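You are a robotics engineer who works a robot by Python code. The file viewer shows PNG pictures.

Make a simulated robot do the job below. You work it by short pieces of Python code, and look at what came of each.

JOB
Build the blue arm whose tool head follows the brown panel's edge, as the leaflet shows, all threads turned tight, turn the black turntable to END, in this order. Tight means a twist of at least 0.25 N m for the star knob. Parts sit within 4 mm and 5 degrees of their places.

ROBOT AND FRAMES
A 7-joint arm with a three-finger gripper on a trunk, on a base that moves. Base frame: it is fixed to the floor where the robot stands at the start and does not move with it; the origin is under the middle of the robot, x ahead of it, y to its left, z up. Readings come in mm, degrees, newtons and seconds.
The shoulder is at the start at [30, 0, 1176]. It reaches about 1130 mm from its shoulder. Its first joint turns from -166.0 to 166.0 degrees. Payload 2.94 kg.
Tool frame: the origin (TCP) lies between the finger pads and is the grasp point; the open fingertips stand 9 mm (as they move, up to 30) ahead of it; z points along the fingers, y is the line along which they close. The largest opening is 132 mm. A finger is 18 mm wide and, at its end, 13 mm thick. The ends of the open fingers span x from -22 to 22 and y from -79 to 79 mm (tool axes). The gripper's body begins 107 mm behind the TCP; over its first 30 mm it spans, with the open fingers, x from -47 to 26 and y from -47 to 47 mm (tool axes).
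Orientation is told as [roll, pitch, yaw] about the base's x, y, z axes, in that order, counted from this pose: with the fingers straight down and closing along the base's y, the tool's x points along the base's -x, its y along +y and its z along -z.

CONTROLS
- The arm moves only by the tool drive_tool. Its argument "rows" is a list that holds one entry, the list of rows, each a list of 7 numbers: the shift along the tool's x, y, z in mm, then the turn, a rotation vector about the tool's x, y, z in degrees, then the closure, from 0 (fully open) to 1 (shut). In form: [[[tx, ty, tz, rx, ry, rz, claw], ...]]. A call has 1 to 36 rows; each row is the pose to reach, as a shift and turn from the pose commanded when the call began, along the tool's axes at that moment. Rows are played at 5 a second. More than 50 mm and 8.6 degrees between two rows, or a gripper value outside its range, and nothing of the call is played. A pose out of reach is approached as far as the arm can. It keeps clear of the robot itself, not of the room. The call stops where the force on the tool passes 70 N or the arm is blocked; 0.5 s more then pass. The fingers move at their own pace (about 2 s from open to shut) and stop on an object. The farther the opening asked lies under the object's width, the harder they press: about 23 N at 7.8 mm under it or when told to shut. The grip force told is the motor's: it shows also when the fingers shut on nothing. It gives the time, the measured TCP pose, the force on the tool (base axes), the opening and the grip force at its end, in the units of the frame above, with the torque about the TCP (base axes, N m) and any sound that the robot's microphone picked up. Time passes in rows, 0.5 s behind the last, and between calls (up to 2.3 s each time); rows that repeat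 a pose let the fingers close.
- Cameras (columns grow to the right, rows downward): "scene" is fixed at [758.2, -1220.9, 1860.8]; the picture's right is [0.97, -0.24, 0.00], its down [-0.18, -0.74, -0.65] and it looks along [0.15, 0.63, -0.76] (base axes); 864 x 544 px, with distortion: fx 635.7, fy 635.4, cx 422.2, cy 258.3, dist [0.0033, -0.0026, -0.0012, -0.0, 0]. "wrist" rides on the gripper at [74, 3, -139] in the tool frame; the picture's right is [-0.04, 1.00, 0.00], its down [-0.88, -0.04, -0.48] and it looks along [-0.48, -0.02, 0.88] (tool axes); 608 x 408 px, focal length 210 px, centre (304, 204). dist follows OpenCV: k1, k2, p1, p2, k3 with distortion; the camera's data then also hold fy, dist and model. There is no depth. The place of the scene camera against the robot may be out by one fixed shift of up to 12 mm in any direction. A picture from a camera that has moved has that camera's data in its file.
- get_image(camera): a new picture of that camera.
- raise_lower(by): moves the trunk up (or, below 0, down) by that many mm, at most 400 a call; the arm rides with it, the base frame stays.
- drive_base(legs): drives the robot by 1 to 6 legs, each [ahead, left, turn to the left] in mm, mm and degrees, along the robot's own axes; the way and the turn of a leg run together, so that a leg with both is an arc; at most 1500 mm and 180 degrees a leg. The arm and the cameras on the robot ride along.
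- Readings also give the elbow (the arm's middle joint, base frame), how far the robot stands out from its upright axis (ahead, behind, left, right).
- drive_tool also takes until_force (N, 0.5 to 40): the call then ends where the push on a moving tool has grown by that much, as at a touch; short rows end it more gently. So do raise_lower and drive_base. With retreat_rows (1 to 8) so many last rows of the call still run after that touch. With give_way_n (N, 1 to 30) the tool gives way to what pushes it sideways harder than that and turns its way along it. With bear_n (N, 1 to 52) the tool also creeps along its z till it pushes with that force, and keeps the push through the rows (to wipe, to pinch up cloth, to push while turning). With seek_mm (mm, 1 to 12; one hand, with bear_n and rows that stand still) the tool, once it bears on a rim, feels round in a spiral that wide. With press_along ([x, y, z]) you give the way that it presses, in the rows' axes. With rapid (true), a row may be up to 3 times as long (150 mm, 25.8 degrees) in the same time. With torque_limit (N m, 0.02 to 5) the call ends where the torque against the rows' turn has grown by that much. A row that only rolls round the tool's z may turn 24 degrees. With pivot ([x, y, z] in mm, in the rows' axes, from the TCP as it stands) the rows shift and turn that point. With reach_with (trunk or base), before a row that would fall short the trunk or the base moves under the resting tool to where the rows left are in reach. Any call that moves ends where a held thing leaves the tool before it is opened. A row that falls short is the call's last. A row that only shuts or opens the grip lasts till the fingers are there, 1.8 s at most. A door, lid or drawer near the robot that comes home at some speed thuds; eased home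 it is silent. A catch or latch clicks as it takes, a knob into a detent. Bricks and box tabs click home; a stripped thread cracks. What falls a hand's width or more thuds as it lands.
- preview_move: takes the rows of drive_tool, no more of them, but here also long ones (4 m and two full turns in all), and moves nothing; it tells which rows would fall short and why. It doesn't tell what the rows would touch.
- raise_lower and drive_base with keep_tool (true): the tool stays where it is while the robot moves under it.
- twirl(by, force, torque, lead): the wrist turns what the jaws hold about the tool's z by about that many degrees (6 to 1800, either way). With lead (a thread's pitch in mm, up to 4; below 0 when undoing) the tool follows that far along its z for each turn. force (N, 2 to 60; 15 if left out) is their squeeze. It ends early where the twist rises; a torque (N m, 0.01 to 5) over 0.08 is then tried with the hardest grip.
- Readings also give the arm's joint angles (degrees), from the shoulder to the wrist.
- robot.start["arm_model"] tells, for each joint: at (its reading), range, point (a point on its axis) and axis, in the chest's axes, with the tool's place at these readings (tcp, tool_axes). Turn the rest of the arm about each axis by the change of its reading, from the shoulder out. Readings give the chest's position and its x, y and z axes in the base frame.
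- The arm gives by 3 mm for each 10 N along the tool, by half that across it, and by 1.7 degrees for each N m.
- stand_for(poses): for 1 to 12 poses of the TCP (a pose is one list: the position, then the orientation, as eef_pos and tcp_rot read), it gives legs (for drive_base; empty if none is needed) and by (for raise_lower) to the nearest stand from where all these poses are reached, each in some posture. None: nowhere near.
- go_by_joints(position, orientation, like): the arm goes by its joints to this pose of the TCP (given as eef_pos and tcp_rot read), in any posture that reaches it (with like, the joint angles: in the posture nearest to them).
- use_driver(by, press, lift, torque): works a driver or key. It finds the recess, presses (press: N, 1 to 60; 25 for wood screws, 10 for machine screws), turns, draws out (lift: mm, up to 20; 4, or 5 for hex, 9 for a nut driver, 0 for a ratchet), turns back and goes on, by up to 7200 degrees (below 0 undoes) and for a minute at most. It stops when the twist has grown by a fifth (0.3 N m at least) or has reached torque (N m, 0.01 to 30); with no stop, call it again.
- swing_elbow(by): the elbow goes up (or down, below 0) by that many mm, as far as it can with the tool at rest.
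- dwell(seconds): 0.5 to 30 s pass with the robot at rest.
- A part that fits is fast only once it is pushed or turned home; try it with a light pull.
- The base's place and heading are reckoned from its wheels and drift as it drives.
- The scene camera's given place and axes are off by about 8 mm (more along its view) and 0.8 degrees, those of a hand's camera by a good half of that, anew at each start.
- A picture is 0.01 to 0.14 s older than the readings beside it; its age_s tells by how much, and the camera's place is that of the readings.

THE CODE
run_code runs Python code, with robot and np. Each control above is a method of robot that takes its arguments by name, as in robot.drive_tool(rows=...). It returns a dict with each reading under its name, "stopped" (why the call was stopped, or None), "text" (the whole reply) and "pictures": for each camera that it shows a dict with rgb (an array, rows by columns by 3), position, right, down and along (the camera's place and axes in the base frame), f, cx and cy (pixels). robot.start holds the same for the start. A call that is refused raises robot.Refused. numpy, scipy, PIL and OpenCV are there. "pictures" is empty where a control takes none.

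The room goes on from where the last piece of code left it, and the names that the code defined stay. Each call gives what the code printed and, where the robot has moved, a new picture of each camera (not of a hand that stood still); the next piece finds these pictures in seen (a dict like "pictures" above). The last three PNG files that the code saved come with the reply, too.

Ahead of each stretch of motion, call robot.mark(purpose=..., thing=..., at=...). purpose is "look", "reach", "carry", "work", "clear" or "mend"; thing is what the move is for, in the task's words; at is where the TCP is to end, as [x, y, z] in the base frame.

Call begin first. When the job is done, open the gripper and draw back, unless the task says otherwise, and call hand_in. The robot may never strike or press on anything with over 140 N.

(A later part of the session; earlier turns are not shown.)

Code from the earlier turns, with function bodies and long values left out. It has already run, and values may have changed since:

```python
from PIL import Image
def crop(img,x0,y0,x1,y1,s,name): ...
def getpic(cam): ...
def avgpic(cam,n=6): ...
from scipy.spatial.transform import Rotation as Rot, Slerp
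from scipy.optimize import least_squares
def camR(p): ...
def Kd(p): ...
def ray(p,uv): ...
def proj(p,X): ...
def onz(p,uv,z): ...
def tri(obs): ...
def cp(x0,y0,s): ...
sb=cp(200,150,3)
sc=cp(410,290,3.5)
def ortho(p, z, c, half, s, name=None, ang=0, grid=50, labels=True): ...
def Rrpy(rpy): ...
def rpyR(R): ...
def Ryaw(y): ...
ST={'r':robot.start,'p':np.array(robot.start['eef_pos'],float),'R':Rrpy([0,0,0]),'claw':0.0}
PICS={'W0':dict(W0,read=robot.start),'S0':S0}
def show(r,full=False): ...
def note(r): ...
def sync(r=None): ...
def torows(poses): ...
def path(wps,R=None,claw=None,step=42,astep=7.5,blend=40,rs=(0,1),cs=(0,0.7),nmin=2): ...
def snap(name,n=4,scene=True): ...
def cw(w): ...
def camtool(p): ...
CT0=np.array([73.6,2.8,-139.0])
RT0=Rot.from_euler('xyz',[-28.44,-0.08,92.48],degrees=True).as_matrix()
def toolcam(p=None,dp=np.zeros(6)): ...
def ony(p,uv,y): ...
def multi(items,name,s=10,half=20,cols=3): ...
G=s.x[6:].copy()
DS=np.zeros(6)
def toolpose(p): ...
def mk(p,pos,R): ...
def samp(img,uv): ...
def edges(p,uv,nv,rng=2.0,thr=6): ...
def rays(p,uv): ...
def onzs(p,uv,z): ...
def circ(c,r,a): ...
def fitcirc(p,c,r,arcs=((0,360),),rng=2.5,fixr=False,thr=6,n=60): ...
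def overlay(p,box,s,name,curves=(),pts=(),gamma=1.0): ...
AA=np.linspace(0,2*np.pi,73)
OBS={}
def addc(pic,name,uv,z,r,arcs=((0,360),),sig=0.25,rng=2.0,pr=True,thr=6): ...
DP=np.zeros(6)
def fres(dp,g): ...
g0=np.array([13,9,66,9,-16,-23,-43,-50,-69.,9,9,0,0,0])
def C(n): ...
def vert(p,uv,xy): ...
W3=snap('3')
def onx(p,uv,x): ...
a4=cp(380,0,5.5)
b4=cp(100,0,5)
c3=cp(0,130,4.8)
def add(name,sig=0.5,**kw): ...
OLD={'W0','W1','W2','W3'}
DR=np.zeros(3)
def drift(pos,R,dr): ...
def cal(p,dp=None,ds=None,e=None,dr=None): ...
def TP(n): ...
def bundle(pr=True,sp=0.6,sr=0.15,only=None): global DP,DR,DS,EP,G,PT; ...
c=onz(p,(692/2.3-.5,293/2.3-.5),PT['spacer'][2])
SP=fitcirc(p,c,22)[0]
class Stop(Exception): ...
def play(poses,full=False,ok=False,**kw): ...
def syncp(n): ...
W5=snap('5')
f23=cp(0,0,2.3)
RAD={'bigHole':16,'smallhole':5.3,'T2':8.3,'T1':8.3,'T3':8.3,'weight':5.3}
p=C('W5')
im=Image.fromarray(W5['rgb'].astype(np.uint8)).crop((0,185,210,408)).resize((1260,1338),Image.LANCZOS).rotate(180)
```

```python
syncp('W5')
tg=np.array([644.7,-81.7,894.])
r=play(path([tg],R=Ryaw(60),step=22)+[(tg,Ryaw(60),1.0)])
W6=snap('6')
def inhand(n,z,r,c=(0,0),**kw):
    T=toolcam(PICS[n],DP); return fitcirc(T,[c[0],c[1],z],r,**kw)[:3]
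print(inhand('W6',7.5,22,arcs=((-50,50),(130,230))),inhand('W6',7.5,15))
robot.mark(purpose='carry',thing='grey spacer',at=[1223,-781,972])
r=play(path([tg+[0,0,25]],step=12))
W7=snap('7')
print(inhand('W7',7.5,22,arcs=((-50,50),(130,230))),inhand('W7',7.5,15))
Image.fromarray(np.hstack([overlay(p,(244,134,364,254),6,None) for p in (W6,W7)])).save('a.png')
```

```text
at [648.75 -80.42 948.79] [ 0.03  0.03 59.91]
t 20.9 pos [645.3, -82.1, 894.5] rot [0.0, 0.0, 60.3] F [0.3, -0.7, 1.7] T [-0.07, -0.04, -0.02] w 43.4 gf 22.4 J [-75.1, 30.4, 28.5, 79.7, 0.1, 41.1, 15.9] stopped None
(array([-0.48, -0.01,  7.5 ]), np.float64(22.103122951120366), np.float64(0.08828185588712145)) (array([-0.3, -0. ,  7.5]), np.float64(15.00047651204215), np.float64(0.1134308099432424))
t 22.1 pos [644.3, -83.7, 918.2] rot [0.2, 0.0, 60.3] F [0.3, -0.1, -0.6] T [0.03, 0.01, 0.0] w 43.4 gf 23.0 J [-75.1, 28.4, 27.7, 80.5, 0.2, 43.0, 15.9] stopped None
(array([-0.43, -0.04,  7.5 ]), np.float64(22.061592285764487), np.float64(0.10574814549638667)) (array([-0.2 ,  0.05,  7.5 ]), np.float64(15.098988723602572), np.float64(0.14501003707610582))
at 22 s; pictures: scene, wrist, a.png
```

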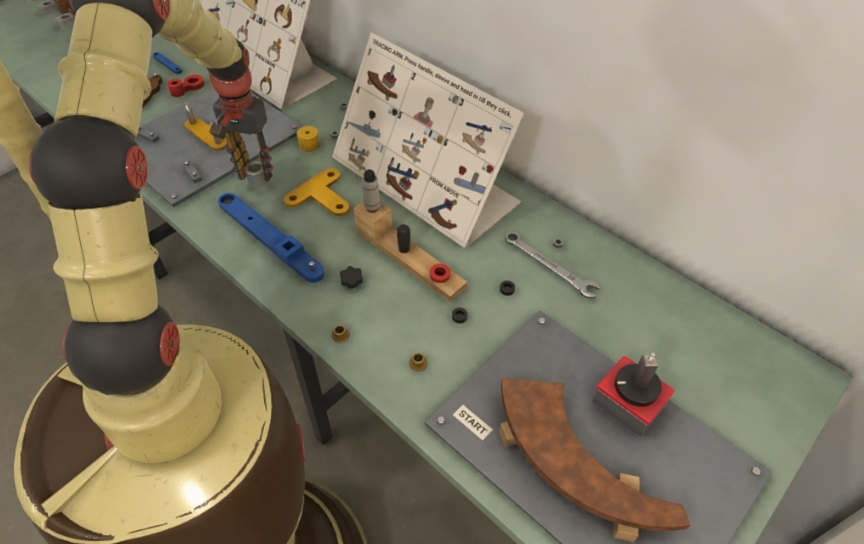

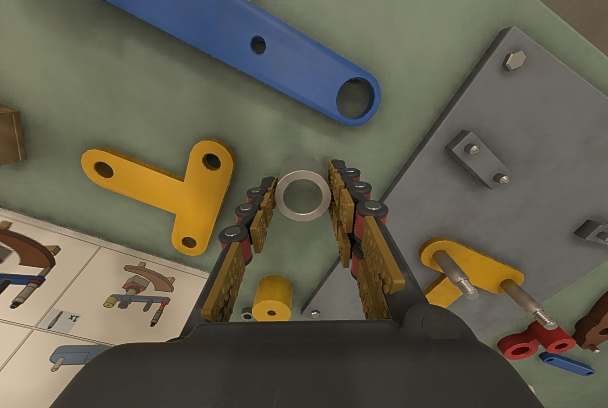

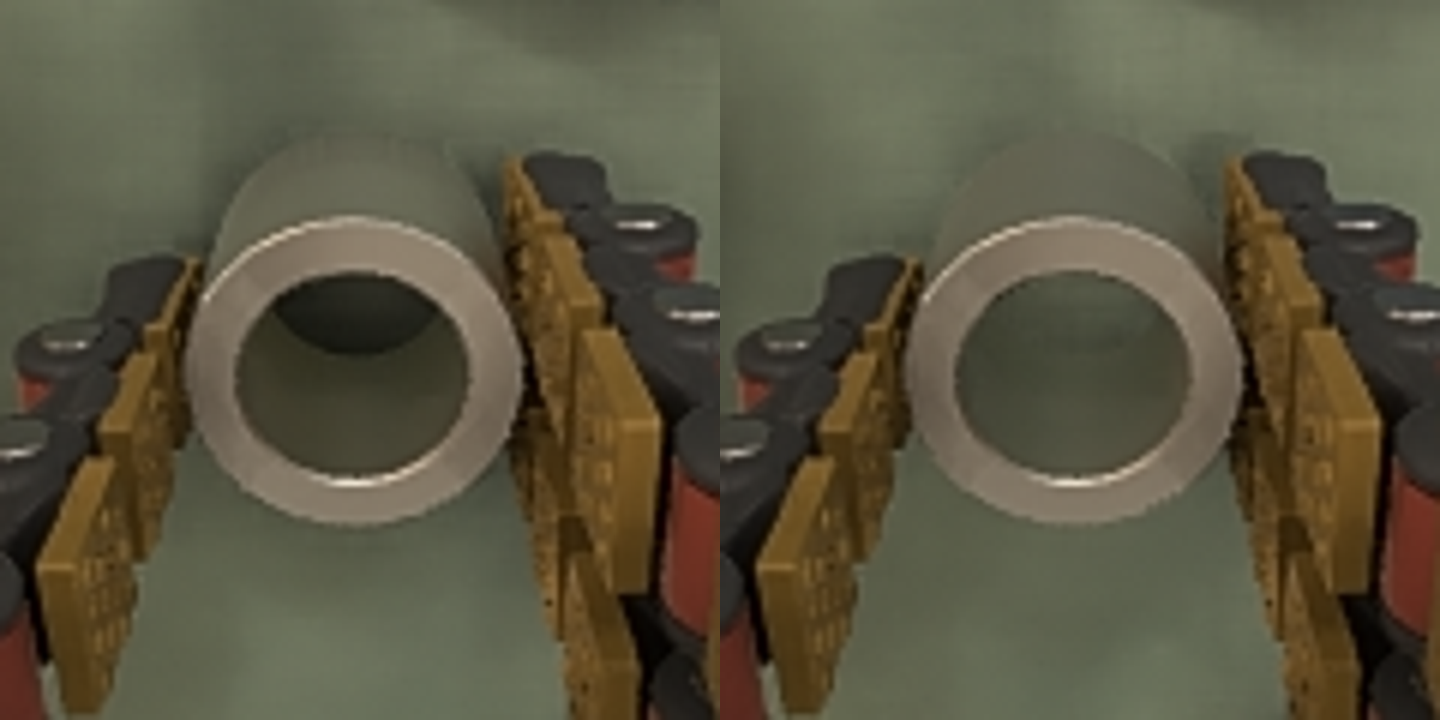

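```python
r=play(path([[650,-90,975],[800,-350,1015],[1130,-680,1085],[1223.2,-781,1085],[1223.2,-781,1072]],R=Ryaw(-12),blend=70,step=38,rs=(0.05,0.9)))
W8=snap('8')
print(inhand('W8',7.5,22,arcs=((-50,50),(130,230))),inhand('W8',7.5,15))
p=C('W8'); print(TP('W8')[0],rpyR(TP('W8')[1]))
overlay(p,(0,0,608,408),2.3,'a.png',[],[proj(p,[PT[k] for k in ['boltFL','boltFR','pOS','pIS','pOE','pIE','mark','post','stud','ring2']])])
overlay(p,(244,94,364,244),8,'b.png')
crop(PICS['S8']['rgb'],590,290,720,440,7,'c.png')
```

```text
t 28.7 pos [1223.8, -782.7, 1071.6] rot [-0.1, 0.2, -11.7] F [0.4, 1.2, -1.3] T [0.0, -0.03, 0.01] w 43.4 gf 22.6 J [7.6, 35.7, 15.1, 62.0, 0.0, 67.1, 5.3] stopped None
(array([-0.47, -0.04,  7.5 ]), np.float64(21.97657568638726), np.float64(0.08124706479008381)) (array([-0.37, -0.2 ,  7.5 ]), np.float64(15.201662531917648), np.float64(0.16065815159209418))
[1224.24 -781.65 1071.71] [ -0.03   0.23 -11.72]
at 29 s; pictures: scene, wrist, a.png, b.png, c.png
```

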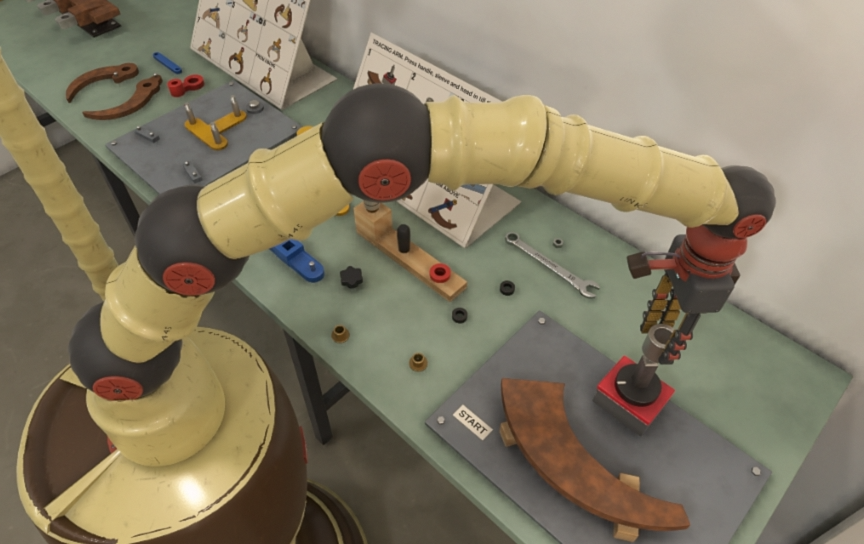

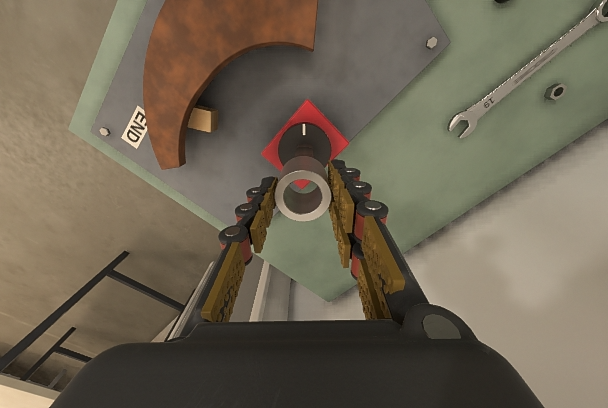

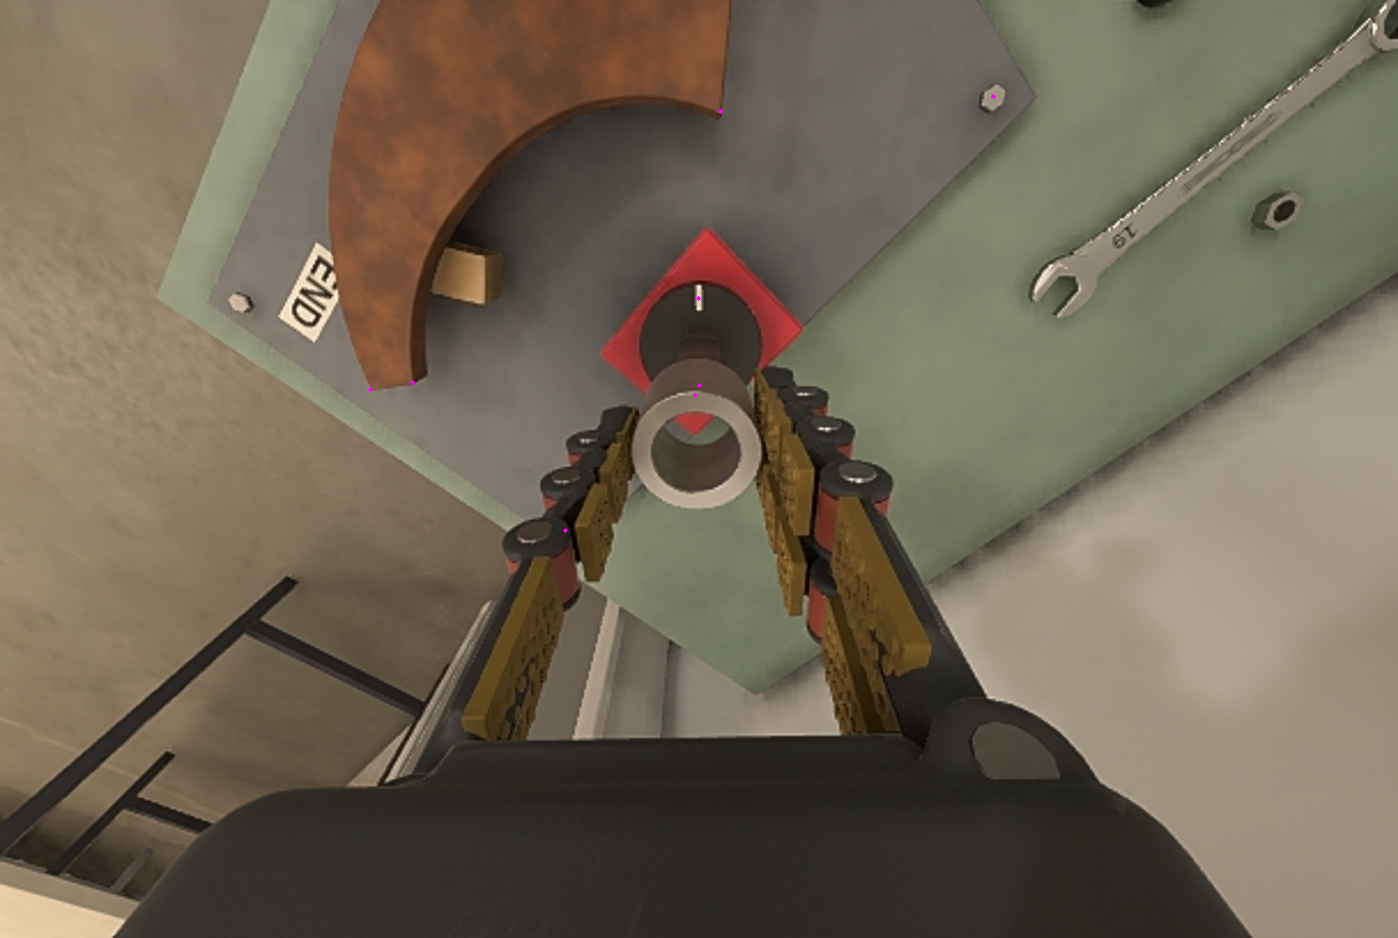

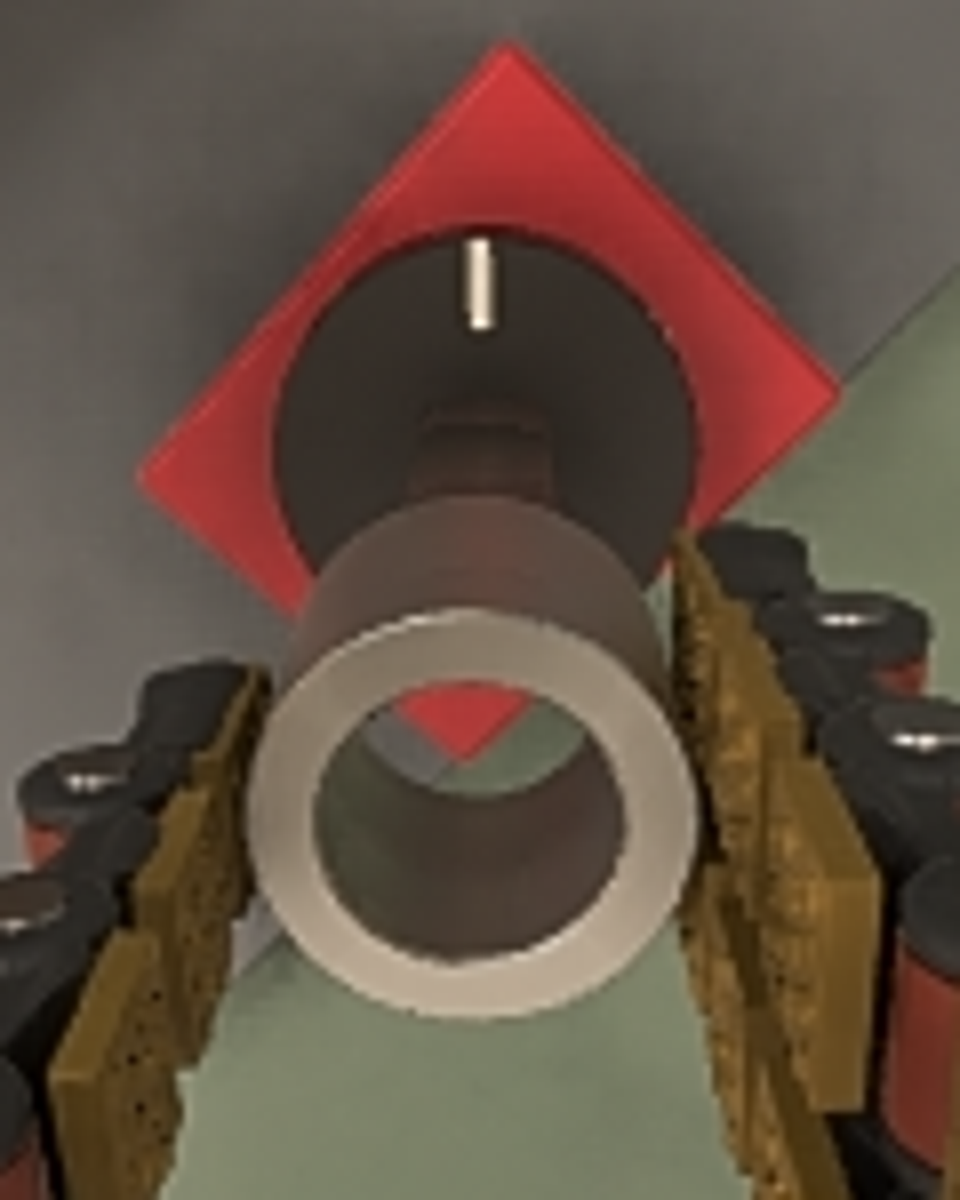

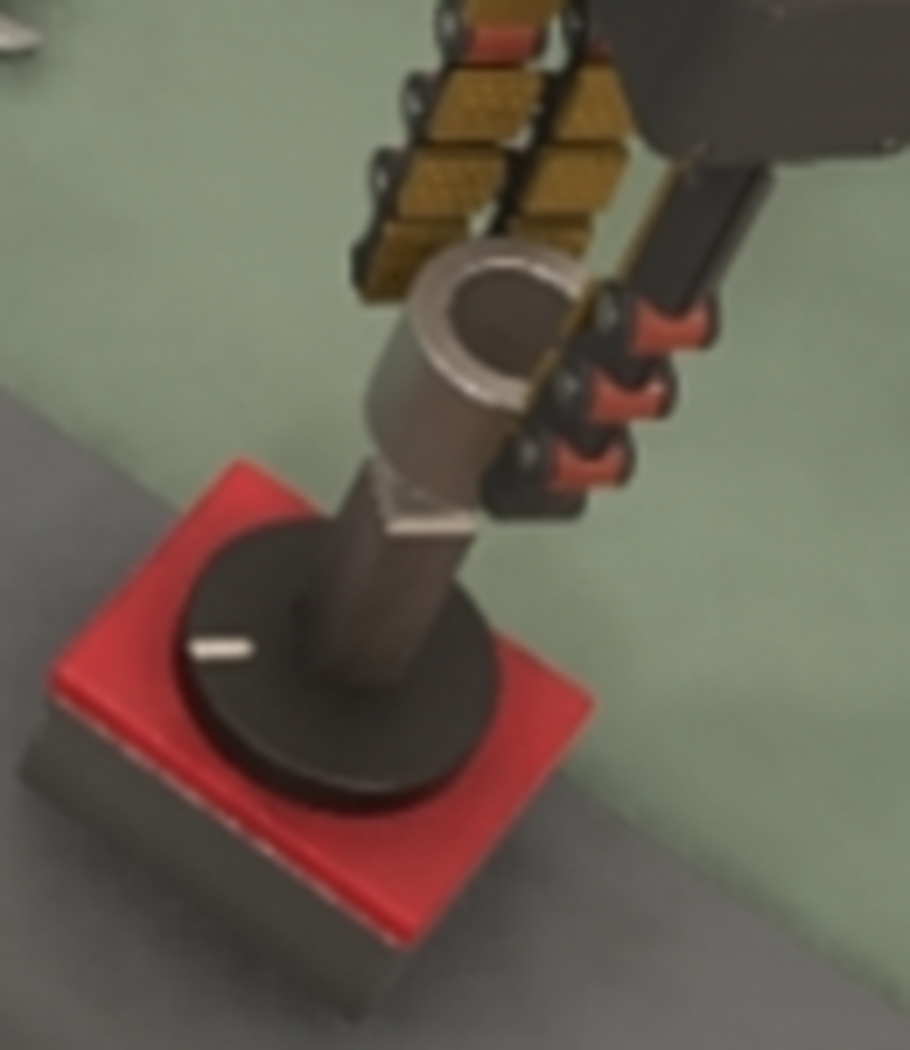

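```python
b8=cp(244,94,8); s8=cp(590,290,7)
add('boltFL',W8=f23(994,99)); add('pOE',W8=f23(372,390)); add('pIE',W8=f23(413,385)); add('mark',W8=b8(480,284)); add('plFL',W8=f23(1036,98))
add('boltNR',W8=f23(238,303),W4=b4(93,692))
add('lid1',W8=b8(508,46),S0=s8(52,683),W4=b4(1036,802),W3=c3(272,1000)); add('lid2',W8=b8(841,400),S0=s8(242,457)); add('lid3',W8=b8(137,481),S0=s8(413,933)); add('lid4',W8=b8(462,767),S0=s8(597,705))
addc('W8','tt',b8(487,435),927,38,arcs=((70,260),))
addc('S0','tt',s8(341,655),927,38,arcs=((-30,20),(90,140)))
addc('W4','tt',b4(988,990),927,38,arcs=((30,120),(-60,-35)))
bundle(pr=['post','stud','tt','mark','lid1','lid2','lid3','lid4'],only=['W8','W4'])
print(np.mean([PT['lid%d'%i] for i in (1,2,3,4)],0))
print('bottom',inhand('W8',47.5,22,arcs=((-70,70),),fixr=True),inhand('W8',47.5,15,arcs=((130,230),),fixr=True))
t,R=TP('W8');print(t,rpyR(R),t+R@[-0.4,0,47.5])
overlay(C('W8'),(244,94,364,244),8,'a.png',[circ(PT['tt'],37,AA),circ(t+R@[-0.4,0,47.5],22,AA),circ(t+R@[-0.4,0,47.5],15,AA)])
overlay(C('S8'),(590,290,720,440),7,'b.png',[circ(PT['tt'],37,AA),circ(t+R@[-0.4,0,47.5],22,AA),circ(t+R@[-0.4,0,7.5],22,AA)])
```

```text
W8 tt [1215.02 -779.54  927.  ] r 36.07 e 0.25 n 17 shift [-0.85 -3.  ]
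S0 tt [1222.84 -781.01  927.  ] r 36.01 e 0.03 n 16 shift [ 0.23 -0.61]
W4 tt [1223.72 -780.96  927.  ] r 36.15 e 0.30 n 19 shift [-0.95  1.53]
DP [-1.92  1.92  0.39  0.21  0.2  -0.35] [0.56 0.31 1.08 0.09 0.12 0.08]
DS [ -0.7    9.98 -18.4    0.37   0.08  -0.16] DR [ 0.26 -1.68  0.72] [1.37 0.99 0.11]
W4 {'boltFL': (0.1, -0.1), 'boltFR': (0.1, 0.4), 'ring1': (0.1, -0.0), 'ring2': (0.1, -0.1), 'pOS': (0.1, -0.0), 'pIS': (-0.2, -0.2), 'pOE': (0.2, 0.0), 'pIE': (0.0, 0.2), 'plFL': (-0.2, 0.2), 'rk1': (0.4, 0.4), 'rk2': (-0.4, -0.4), 'mark': (0.4, -0.0), 'st1': (0.0, 0.4), 'st2': (0.2, 0.1), 'post': (0.0, 0.1), 'stud': (0.1, 0.5), 'boltNR': (-0.1, 0.0), 'lid1': (-0.2, -0.0), 'tt': (-0.2, -0.5)}
W8 {'boltFL': (-0.0, -0.3), 'pOE': (-0.1, -0.0), 'pIE': (0.0, -0.6), 'mark': (0.2, 0.1), 'plFL': (-0.1, -0.1), 'boltNR': (0.1, -0.1), 'lid1': (-0.3, -0.3), 'lid2': (0.1, -0.2), 'lid3': (0.1, -0.3), 'lid4': (-0.0, -0.4), 'tt': (0.0, 5.3)}
{'W4': array([-0.06,  0.01, -0.27,  0.03, -0.03, -0.01]), 'W8': array([ 0.01, -0.09,  0.13,  0.03,  0.08, -0.  ])}
lid1 [1162.98 -762.7   909.09] [0.92 0.73 1.82]
lid2 [1230.57 -718.68  912.68] [1.46 1.14 3.42]
lid3 [1214.91 -843.01  911.33] [1.16 0.88 2.28]
lid4 [1282.48 -800.05  912.24] [1.59 0.92 2.77]
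mark [1195.15 -774.44  928.62] [0.96 0.72 1.8 ]
post [1222.42 -780.83  997.48] [1.53 0.82 2.44]
stud [1220.3  -781.64 1015.7 ] [2.1  1.06 3.19]
tt [1220.96 -781.    930.02] [1.16 0.63 1.97]
[1222.73 -781.11  911.34]
bottom (array([-0.76,  0.1 , 47.5 ]), 22, np.float64(0.07752485945623633)) (array([-0.97,  0.11, 47.5 ]), 15, np.float64(0.07045789888679987))
[1224.25 -781.74 1071.84] [ -0.02   0.31 -11.72] [1224.39 -781.78 1024.34]
at 29 s; pictures: a.png, b.png
```

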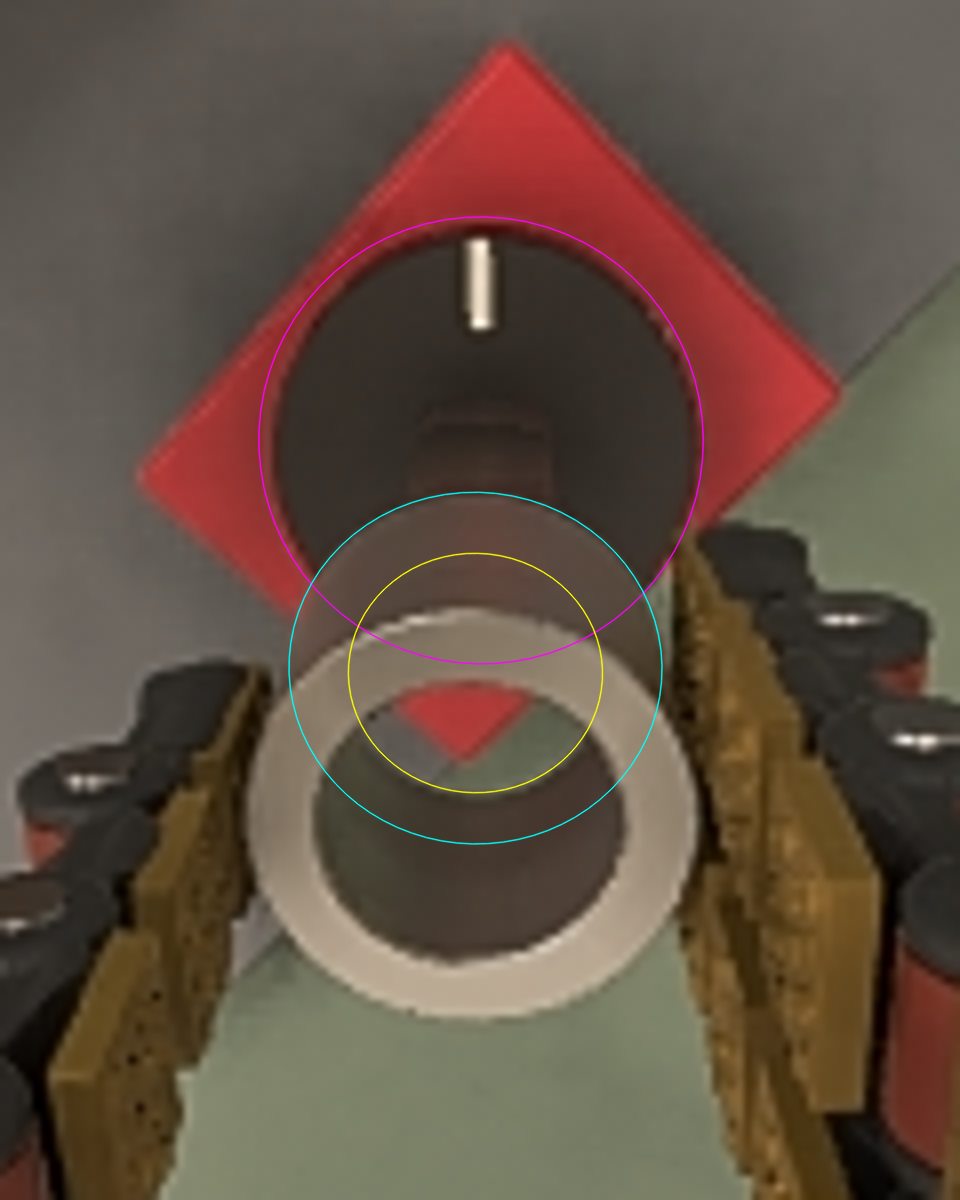

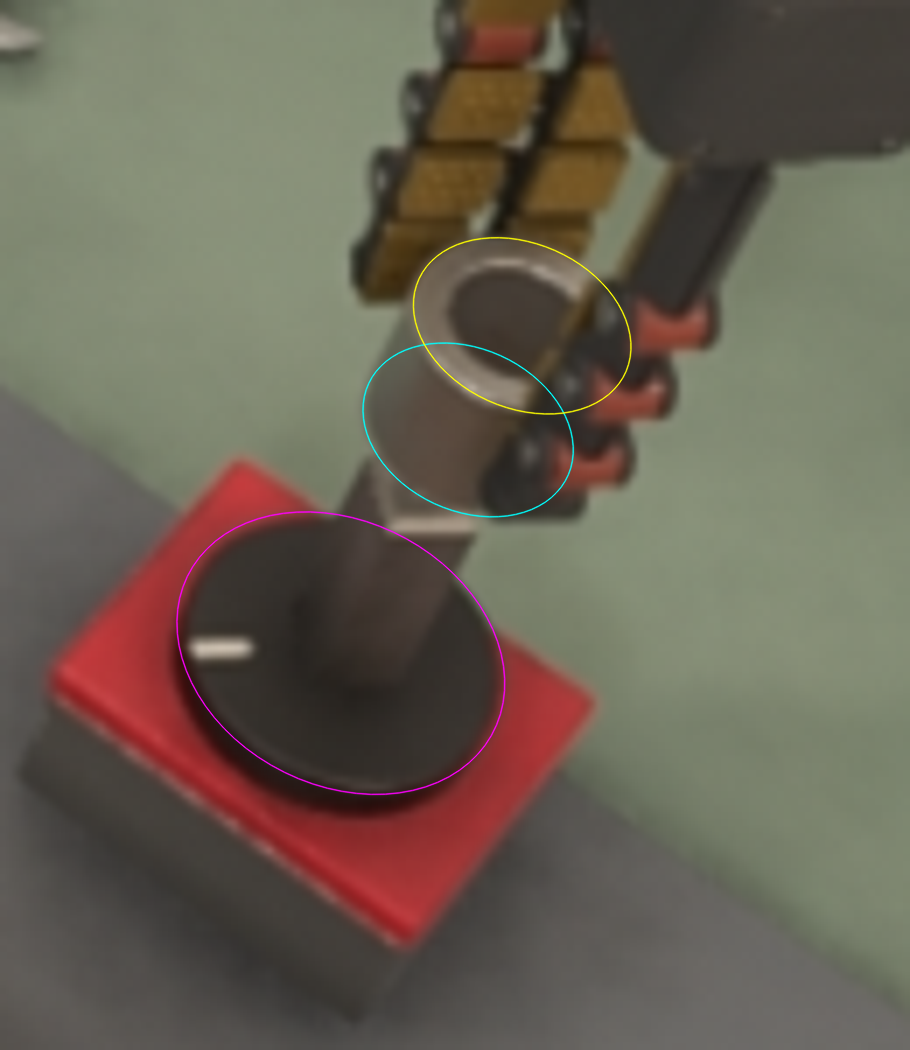

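```python
addc('W8','tt',proj(C('W8'),[1222.7,-781,927])[0],927,36,arcs=((60,140),(195,275)))
bundle(pr=['post','stud','tt','mark','lid1','lid2','lid3','lid4'],only=['W8'])
print(np.mean([PT['lid%d'%i] for i in (1,2,3,4)],0))
t,R=TP('W8');print(t,rpyR(R),t+R@[-0.8,0.1,47.5])
print(fitcirc(C('S8'),t+R@[-0.4,0,7.5],22,arcs=((20,110),(170,250)))[:3], t+R@[-0.4,0,7.5])
```

```text
W8 tt [1223.04 -780.53  927.  ] r 36.10 e 0.19 n 26 shift [0.35 0.05]
DP [-1.87  1.91  0.45  0.21  0.18 -0.36] [0.56 0.3  1.08 0.09 0.12 0.08]
DS [ -0.36   9.54 -17.52   0.35   0.09  -0.16] DR [ 0.13 -1.62  0.71] [1.37 0.99 0.11]
W8 {'boltFL': (0.1, -0.2), 'pOE': (-0.1, 0.2), 'pIE': (0.1, -0.4), 'mark': (0.2, 0.3), 'plFL': (-0.0, -0.0), 'boltNR': (0.0, -0.0), 'lid1': (-0.3, -0.1), 'lid2': (0.0, -0.1), 'lid3': (0.0, -0.2), 'lid4': (-0.0, -0.2), 'tt': (-0.0, 0.2)}
{'W8': array([-0.11, -0.17,  0.05,  0.01,  0.06,  0.01])}
lid1 [1163.14 -762.85  909.06] [0.91 0.73 1.82]
lid2 [1230.69 -718.92  912.64] [1.45 1.13 3.4 ]
lid3 [1215.16 -843.3   911.03] [1.15 0.88 2.26]
lid4 [1282.91 -800.28  911.73] [1.56 0.91 2.74]
mark [1195.34 -774.61  928.55] [0.96 0.72 1.79]
post [1223.2  -780.83  996.75] [1.51 0.81 2.43]
stud [1221.08 -781.64 1015.  ] [2.09 1.06 3.2 ]
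tt [1222.88 -780.75  927.95] [0.99 0.62 1.89]
[1222.97 -781.34  911.12]
[1224.13 -781.81 1071.76] [ -0.03   0.29 -11.71] [1224.69 -781.85 1024.25]
(array([1224.68, -782.28, 1064.25]), np.float64(22.371846243128097), np.float64(0.17155225845318256)) [1224.48 -781.89 1064.25]
at 29 s; pictures: none, as the robot has not moved
```

```python
syncp('W8')
POST=np.array([1223.0,-780.9,0])
tg=POST-Ryaw(-12)@[-0.7,0.1,0]
r=play(path([tg+[0,0,1058],tg+[0,0,970]],R=Ryaw(-12),step=5,blend=3,rs=(0,0.12)),ok=True,until_force=4)
W9=snap('9')
print(inhand('W9',7.5,22,arcs=((-50,50),(130,230))))
overlay(C('W9'),(234,104,374,254),7,'a.png')
crop(PICS['S9']['rgb'],590,290,720,440,7,'b.png')
```

```text
at [1224.13 -781.81 1071.76] [ -0.03   0.29 -11.71]
t 33.8 pos [1222.3, -780.8, 977.2] rot [-0.1, -0.2, -12.1] F [0.1, -0.1, -0.5] T [0.03, -0.02, -0.03] w 43.4 gf 22.5 J [7.5, 38.7, 19.4, 63.8, -0.1, 57.4, 5.9] stopped stopped in row 23: the force on the tool changed by as much as was asked; the commanded pose now lies on the row's line, as far along as the tool got
    stopped in row 23: the force on the tool changed by as much as was asked; the commanded pose now lies on the row's line, as far along as the tool got
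(array([-0.49,  0.02,  7.5 ]), np.float64(21.886791703425104), np.float64(0.04624771031160435))
at 34 s; pictures: scene, wrist, a.png, b.png
```

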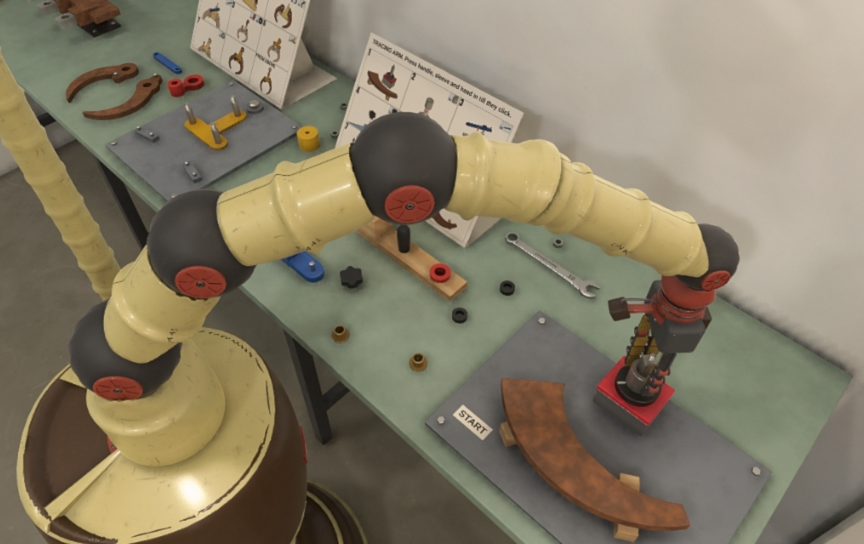

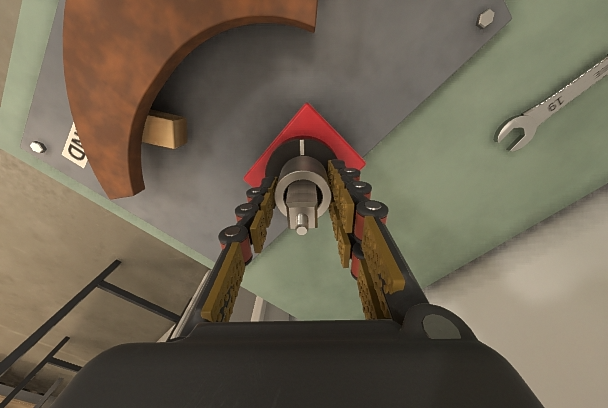

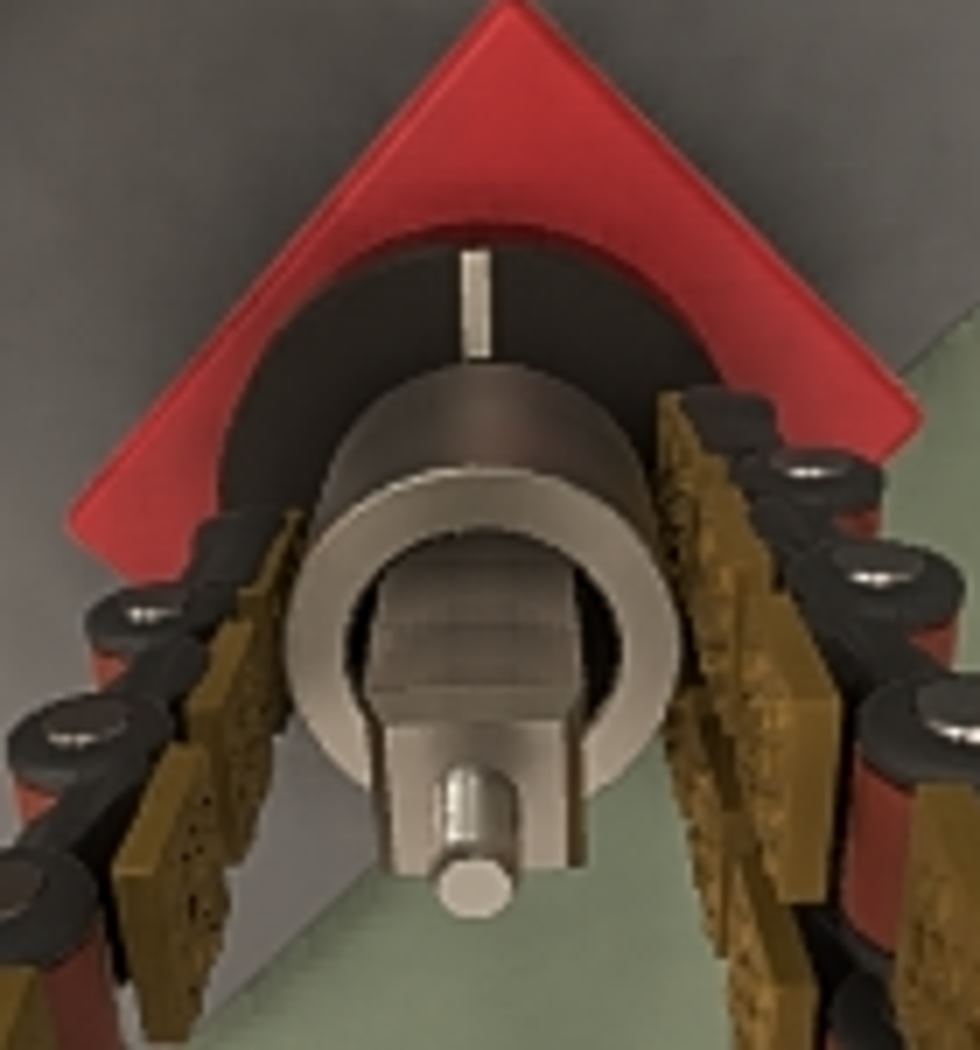

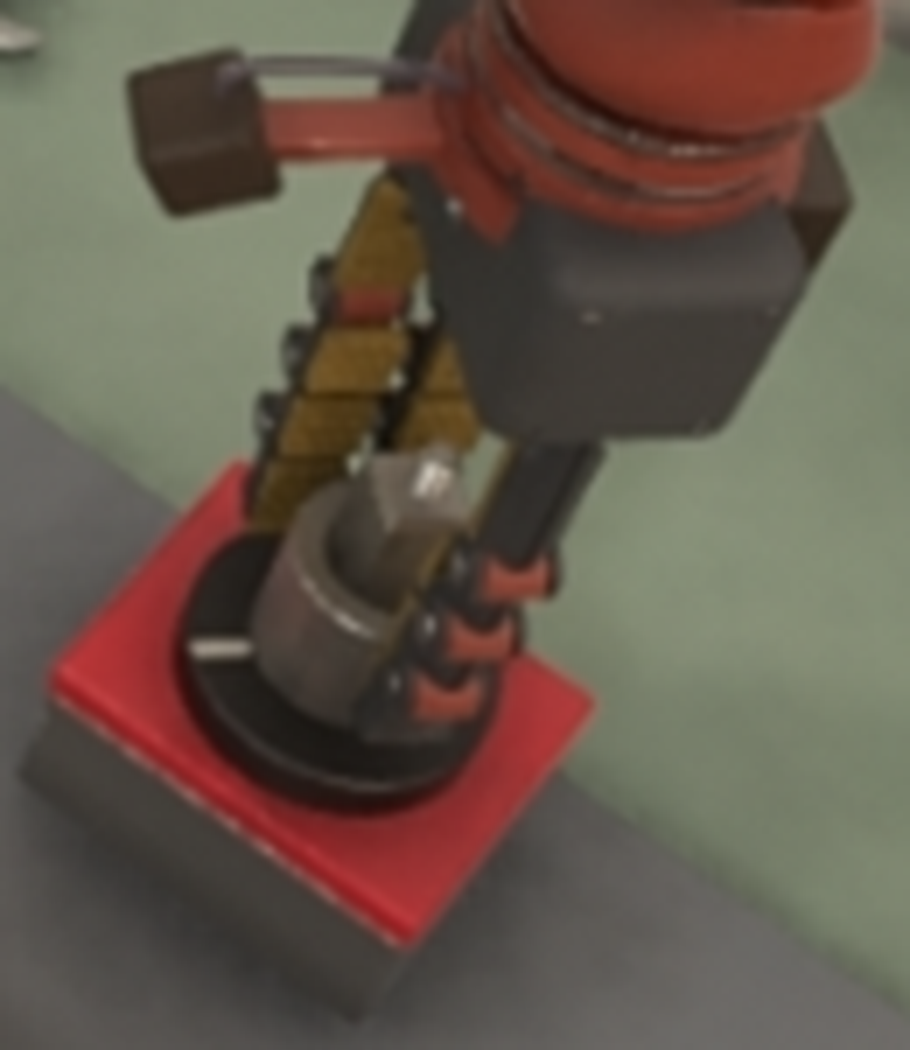

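```python
robot.mark(purpose='clear',thing='grey spacer',at=[1222,-781,1065])
p0=ST['p'].copy()
r=play([(p0,ST['R'],cw(66))])
robot.mark(purpose='reach',thing='blue arm',at=[663,-255,882])
r=play(path([[p0[0],p0[1],1085],[760,-360,1020],[662.9,-254.9,985],[662.9,-254.9,930]],R=Ryaw(-57),blend=40,step=47,rs=(0.12,0.92)))
W10=snap('10')
p=C('W10'); print(TP('W10')[0],rpyR(TP('W10')[1]))
overlay(p,(0,0,608,408),2.3,'a.png',[],[proj(p,[PT[k] for k in ['T1','T2','T3','weight','bigHole','smallhole','bolt','sq','pin','knob','br1']])])
ortho(C('W9'),997,POST,30,14,'b.png',ang=-12.3,grid=5)
crop(PICS['S10']['rgb'],590,320,700,440,8,'c.png')
```

```text
t 34.7 pos [1222.1, -780.4, 977.2] rot [-0.1, -0.2, -12.1] F [0.1, 0.5, -1.2] T [-0.02, -0.04, 0.03] w 65.7 gf 0.1 J [7.6, 38.8, 19.4, 63.8, -0.1, 57.5, 5.9] stopped None
    mean force: [-0.13, 0.01, -0.11]
t 39.6 pos [665.1, -253.7, 928.0] rot [0.0, -0.2, -57.3] F [0.0, -0.3, -1.2] T [0.04, 0.03, 0.02] w 65.7 gf 0.0 J [-68.0, 7.8, 37.2, 102.8, -0.2, 32.1, 126.6] stopped None
[ 665.61 -252.21  928.42] [  0.13  -0.1  -57.21]
at 40 s; pictures: scene, wrist, a.png, b.png, c.png
```

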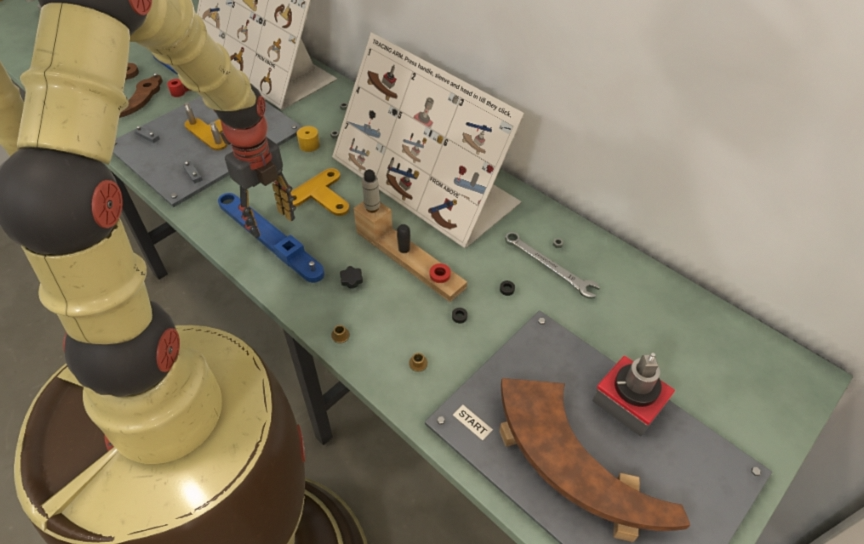

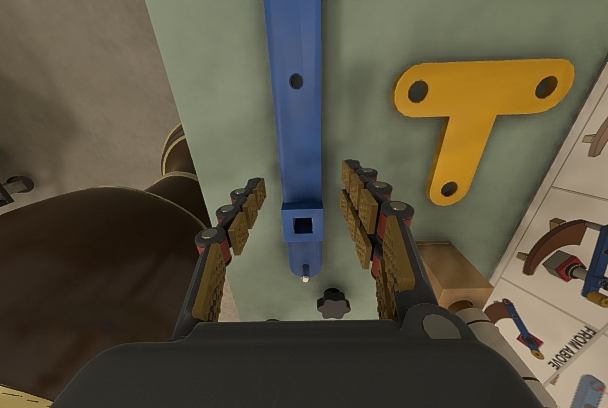

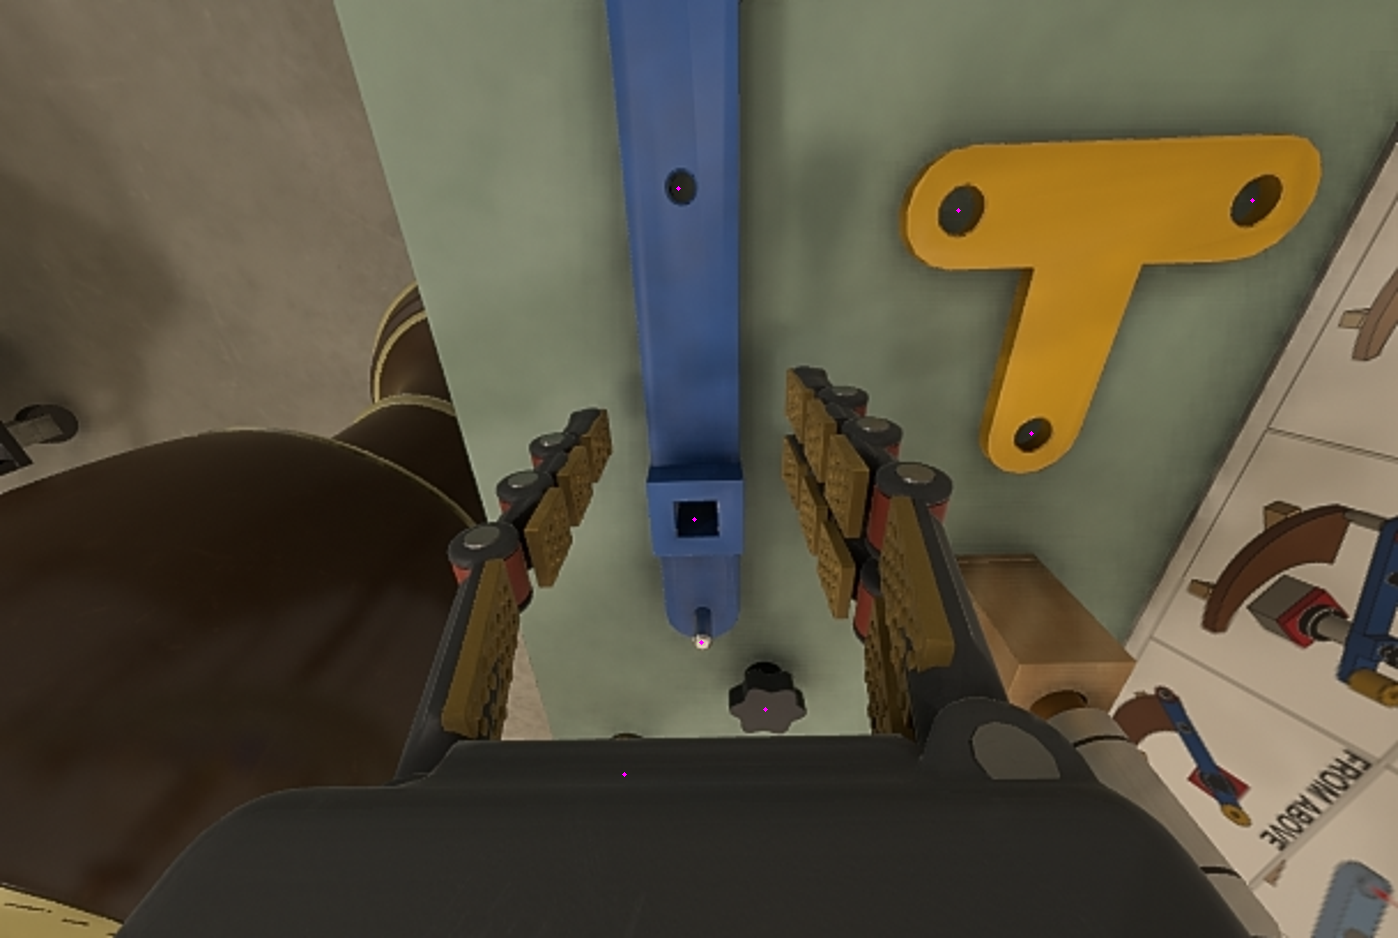

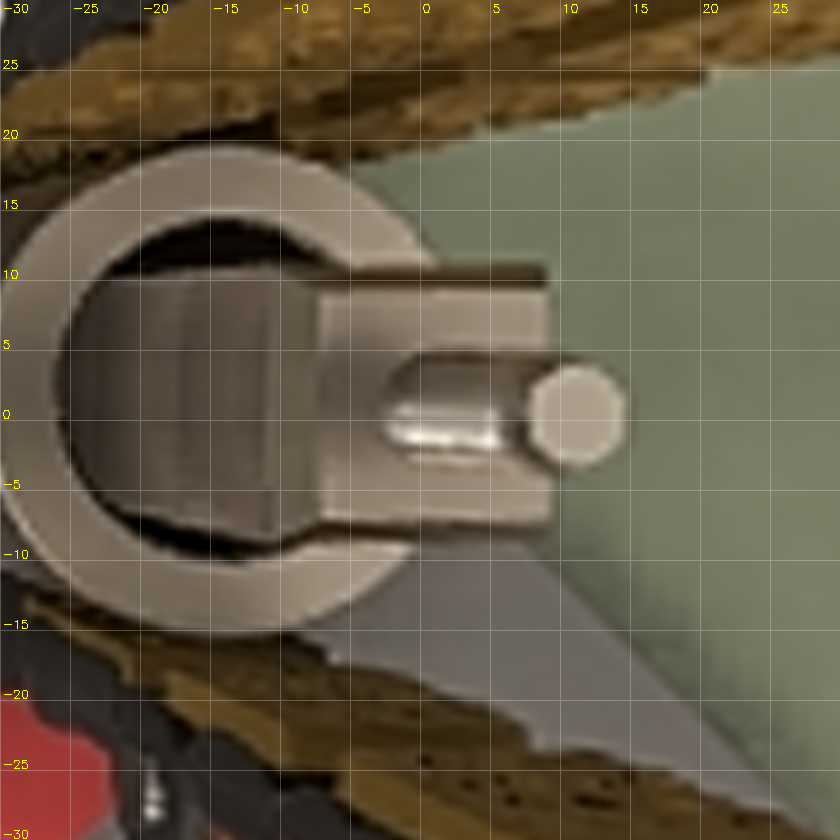

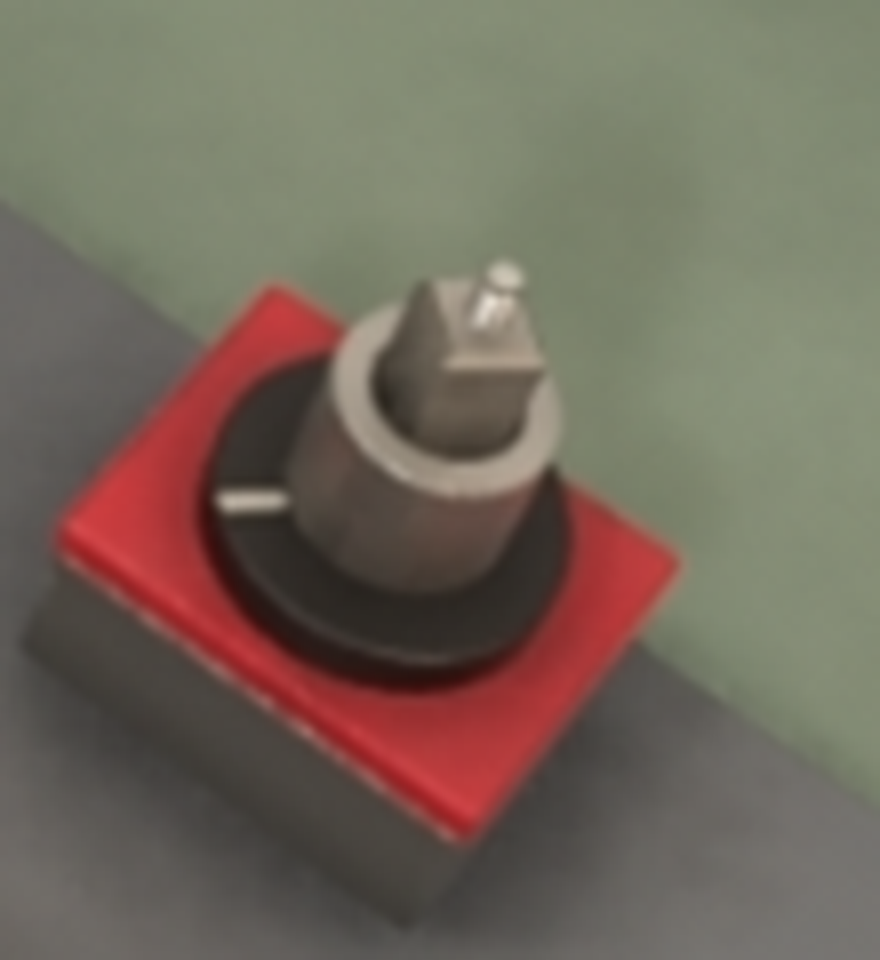

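```python
b9=cp(234,104,7)
for k,uv in {'smallhole':(681,187),'T1':(961,210),'T2':(1256,201),'T3':(1032,435)}.items():
    addc('W10',k,f23(*uv),PT[k][2],RAD[k])
add('sq',W10=f23(696,519)); add('pin',W10=f23(702,643)); add('knob',W10=f23(767,711))
a=np.radians(-12.3); ex=np.array([np.cos(a),np.sin(a),0]); ey=np.array([-np.sin(a),np.cos(a),0])
add('post',sig=0.3,W9=proj(C('W9'),POST+[0,0,997]+1.0*ex+1.0*ey)[0]); add('stud',sig=0.3,W9=proj(C('W9'),POST+[0,0,997]+11.2*ex+0.3*ey)[0])
add('lid2',W9=b9(923,420)); add('lid3',W9=b9(68,530)); add('boltFL',W9=(486.0,18.5)); add('boltNR',W9=(35.3,147))
s10=cp(590,320,8); add('stud',sig=0.3,S0=s10(506,277)); 
bundle(pr=['post','stud','tt','sq','smallhole','bigHole','pin','knob'],only=['W9','W10'])
syncp('W10')
d=PT['bigHole']-PT['sq']; ang=np.degrees(np.arctan2(d[1],d[0])); d[2]=0; d/=np.linalg.norm(d); print(ang)
tg=PT['sq']+55*d; tg[2]=882.5; print(tg)
r=play(path([tg],R=Ryaw(ang-180),step=20)+[(tg,Ryaw(ang-180),1.0)])
W11=snap('11')
overlay(C('W11'),(204,0,404,330),4,'a.png')
```

```text
W10 smallhole [ 620.11 -187.04  863.06] r 5.87 e 0.14 n 60 shift [0.03 0.25]
W10 T1 [ 715.84 -139.16  857.43] r 8.61 e 0.09 n 60 shift [0.18 0.6 ]
W10 T2 [809.03 -79.95 857.6 ] r 8.50 e 0.09 n 60 shift [0.18 0.09]
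W10 T3 [ 813.75 -189.94  857.07] r 8.60 e 0.12 n 60 shift [0.58 0.12]
DP [-2.02  1.89  0.73  0.22  0.17 -0.38] [0.45 0.27 0.95 0.08 0.1  0.07]
DS [  0.6    9.51 -17.72   0.36   0.11  -0.13] DR [ 0.08 -1.28  0.69] [1.24 0.77 0.11]
W10 {'smallhole': (-0.1, 0.1), 'T1': (0.1, -0.0), 'T2': (-0.0, 0.0), 'T3': (-0.0, -0.1), 'sq': (0.1, 0.2), 'pin': (0.1, 0.0), 'knob': (-0.2, -0.2)}
W9 {'post': (-0.0, -0.1), 'stud': (-0.0, 0.0), 'lid2': (0.1, 0.5), 'lid3': (-0.2, -0.3), 'boltFL': (0.1, -0.0), 'boltNR': (-0.1, 0.3)}
{'W10': array([-0.19, -0.09, -0.24,  0.  ,  0.09,  0.11]), 'W9': array([-0.22, -0.49,  0.2 , -0.04, -0.01,  0.02])}
bigHole [ 573.33 -116.33  863.31] [0.55 0.53 1.51]
knob [ 805.54 -404.59  872.72] [0.86 0.92 1.32]
pin [ 734.55 -364.02  883.58] [0.74 0.9  1.32]
post [1224.   -780.65  996.96] [1.11 0.53 1.92]
smallhole [ 619.74 -187.47  863.03] [0.5  0.47 1.21]
sq [ 693.16 -300.52  878.36] [0.67 0.8  1.39]
stud [1223.33 -780.48 1012.32] [0.97 0.52 1.61]
tt [1223.24 -780.49  927.57] [0.8  0.54 1.69]
at [ 665.42 -252.3   928.17] [  0.06  -0.04 -57.1 ]
123.04799517750718
[ 663.17 -254.42  882.5 ]
t 42.0 pos [661.7, -254.8, 882.1] rot [-0.2, -0.2, -57.1] F [1.2, 0.0, 0.4] T [-0.12, -0.13, 0.03] w 41.9 gf 22.8 J [-68.3, 11.8, 39.8, 101.2, -0.1, 27.1, 126.7] stopped None
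at 42 s; pictures: scene, wrist, a.png
```

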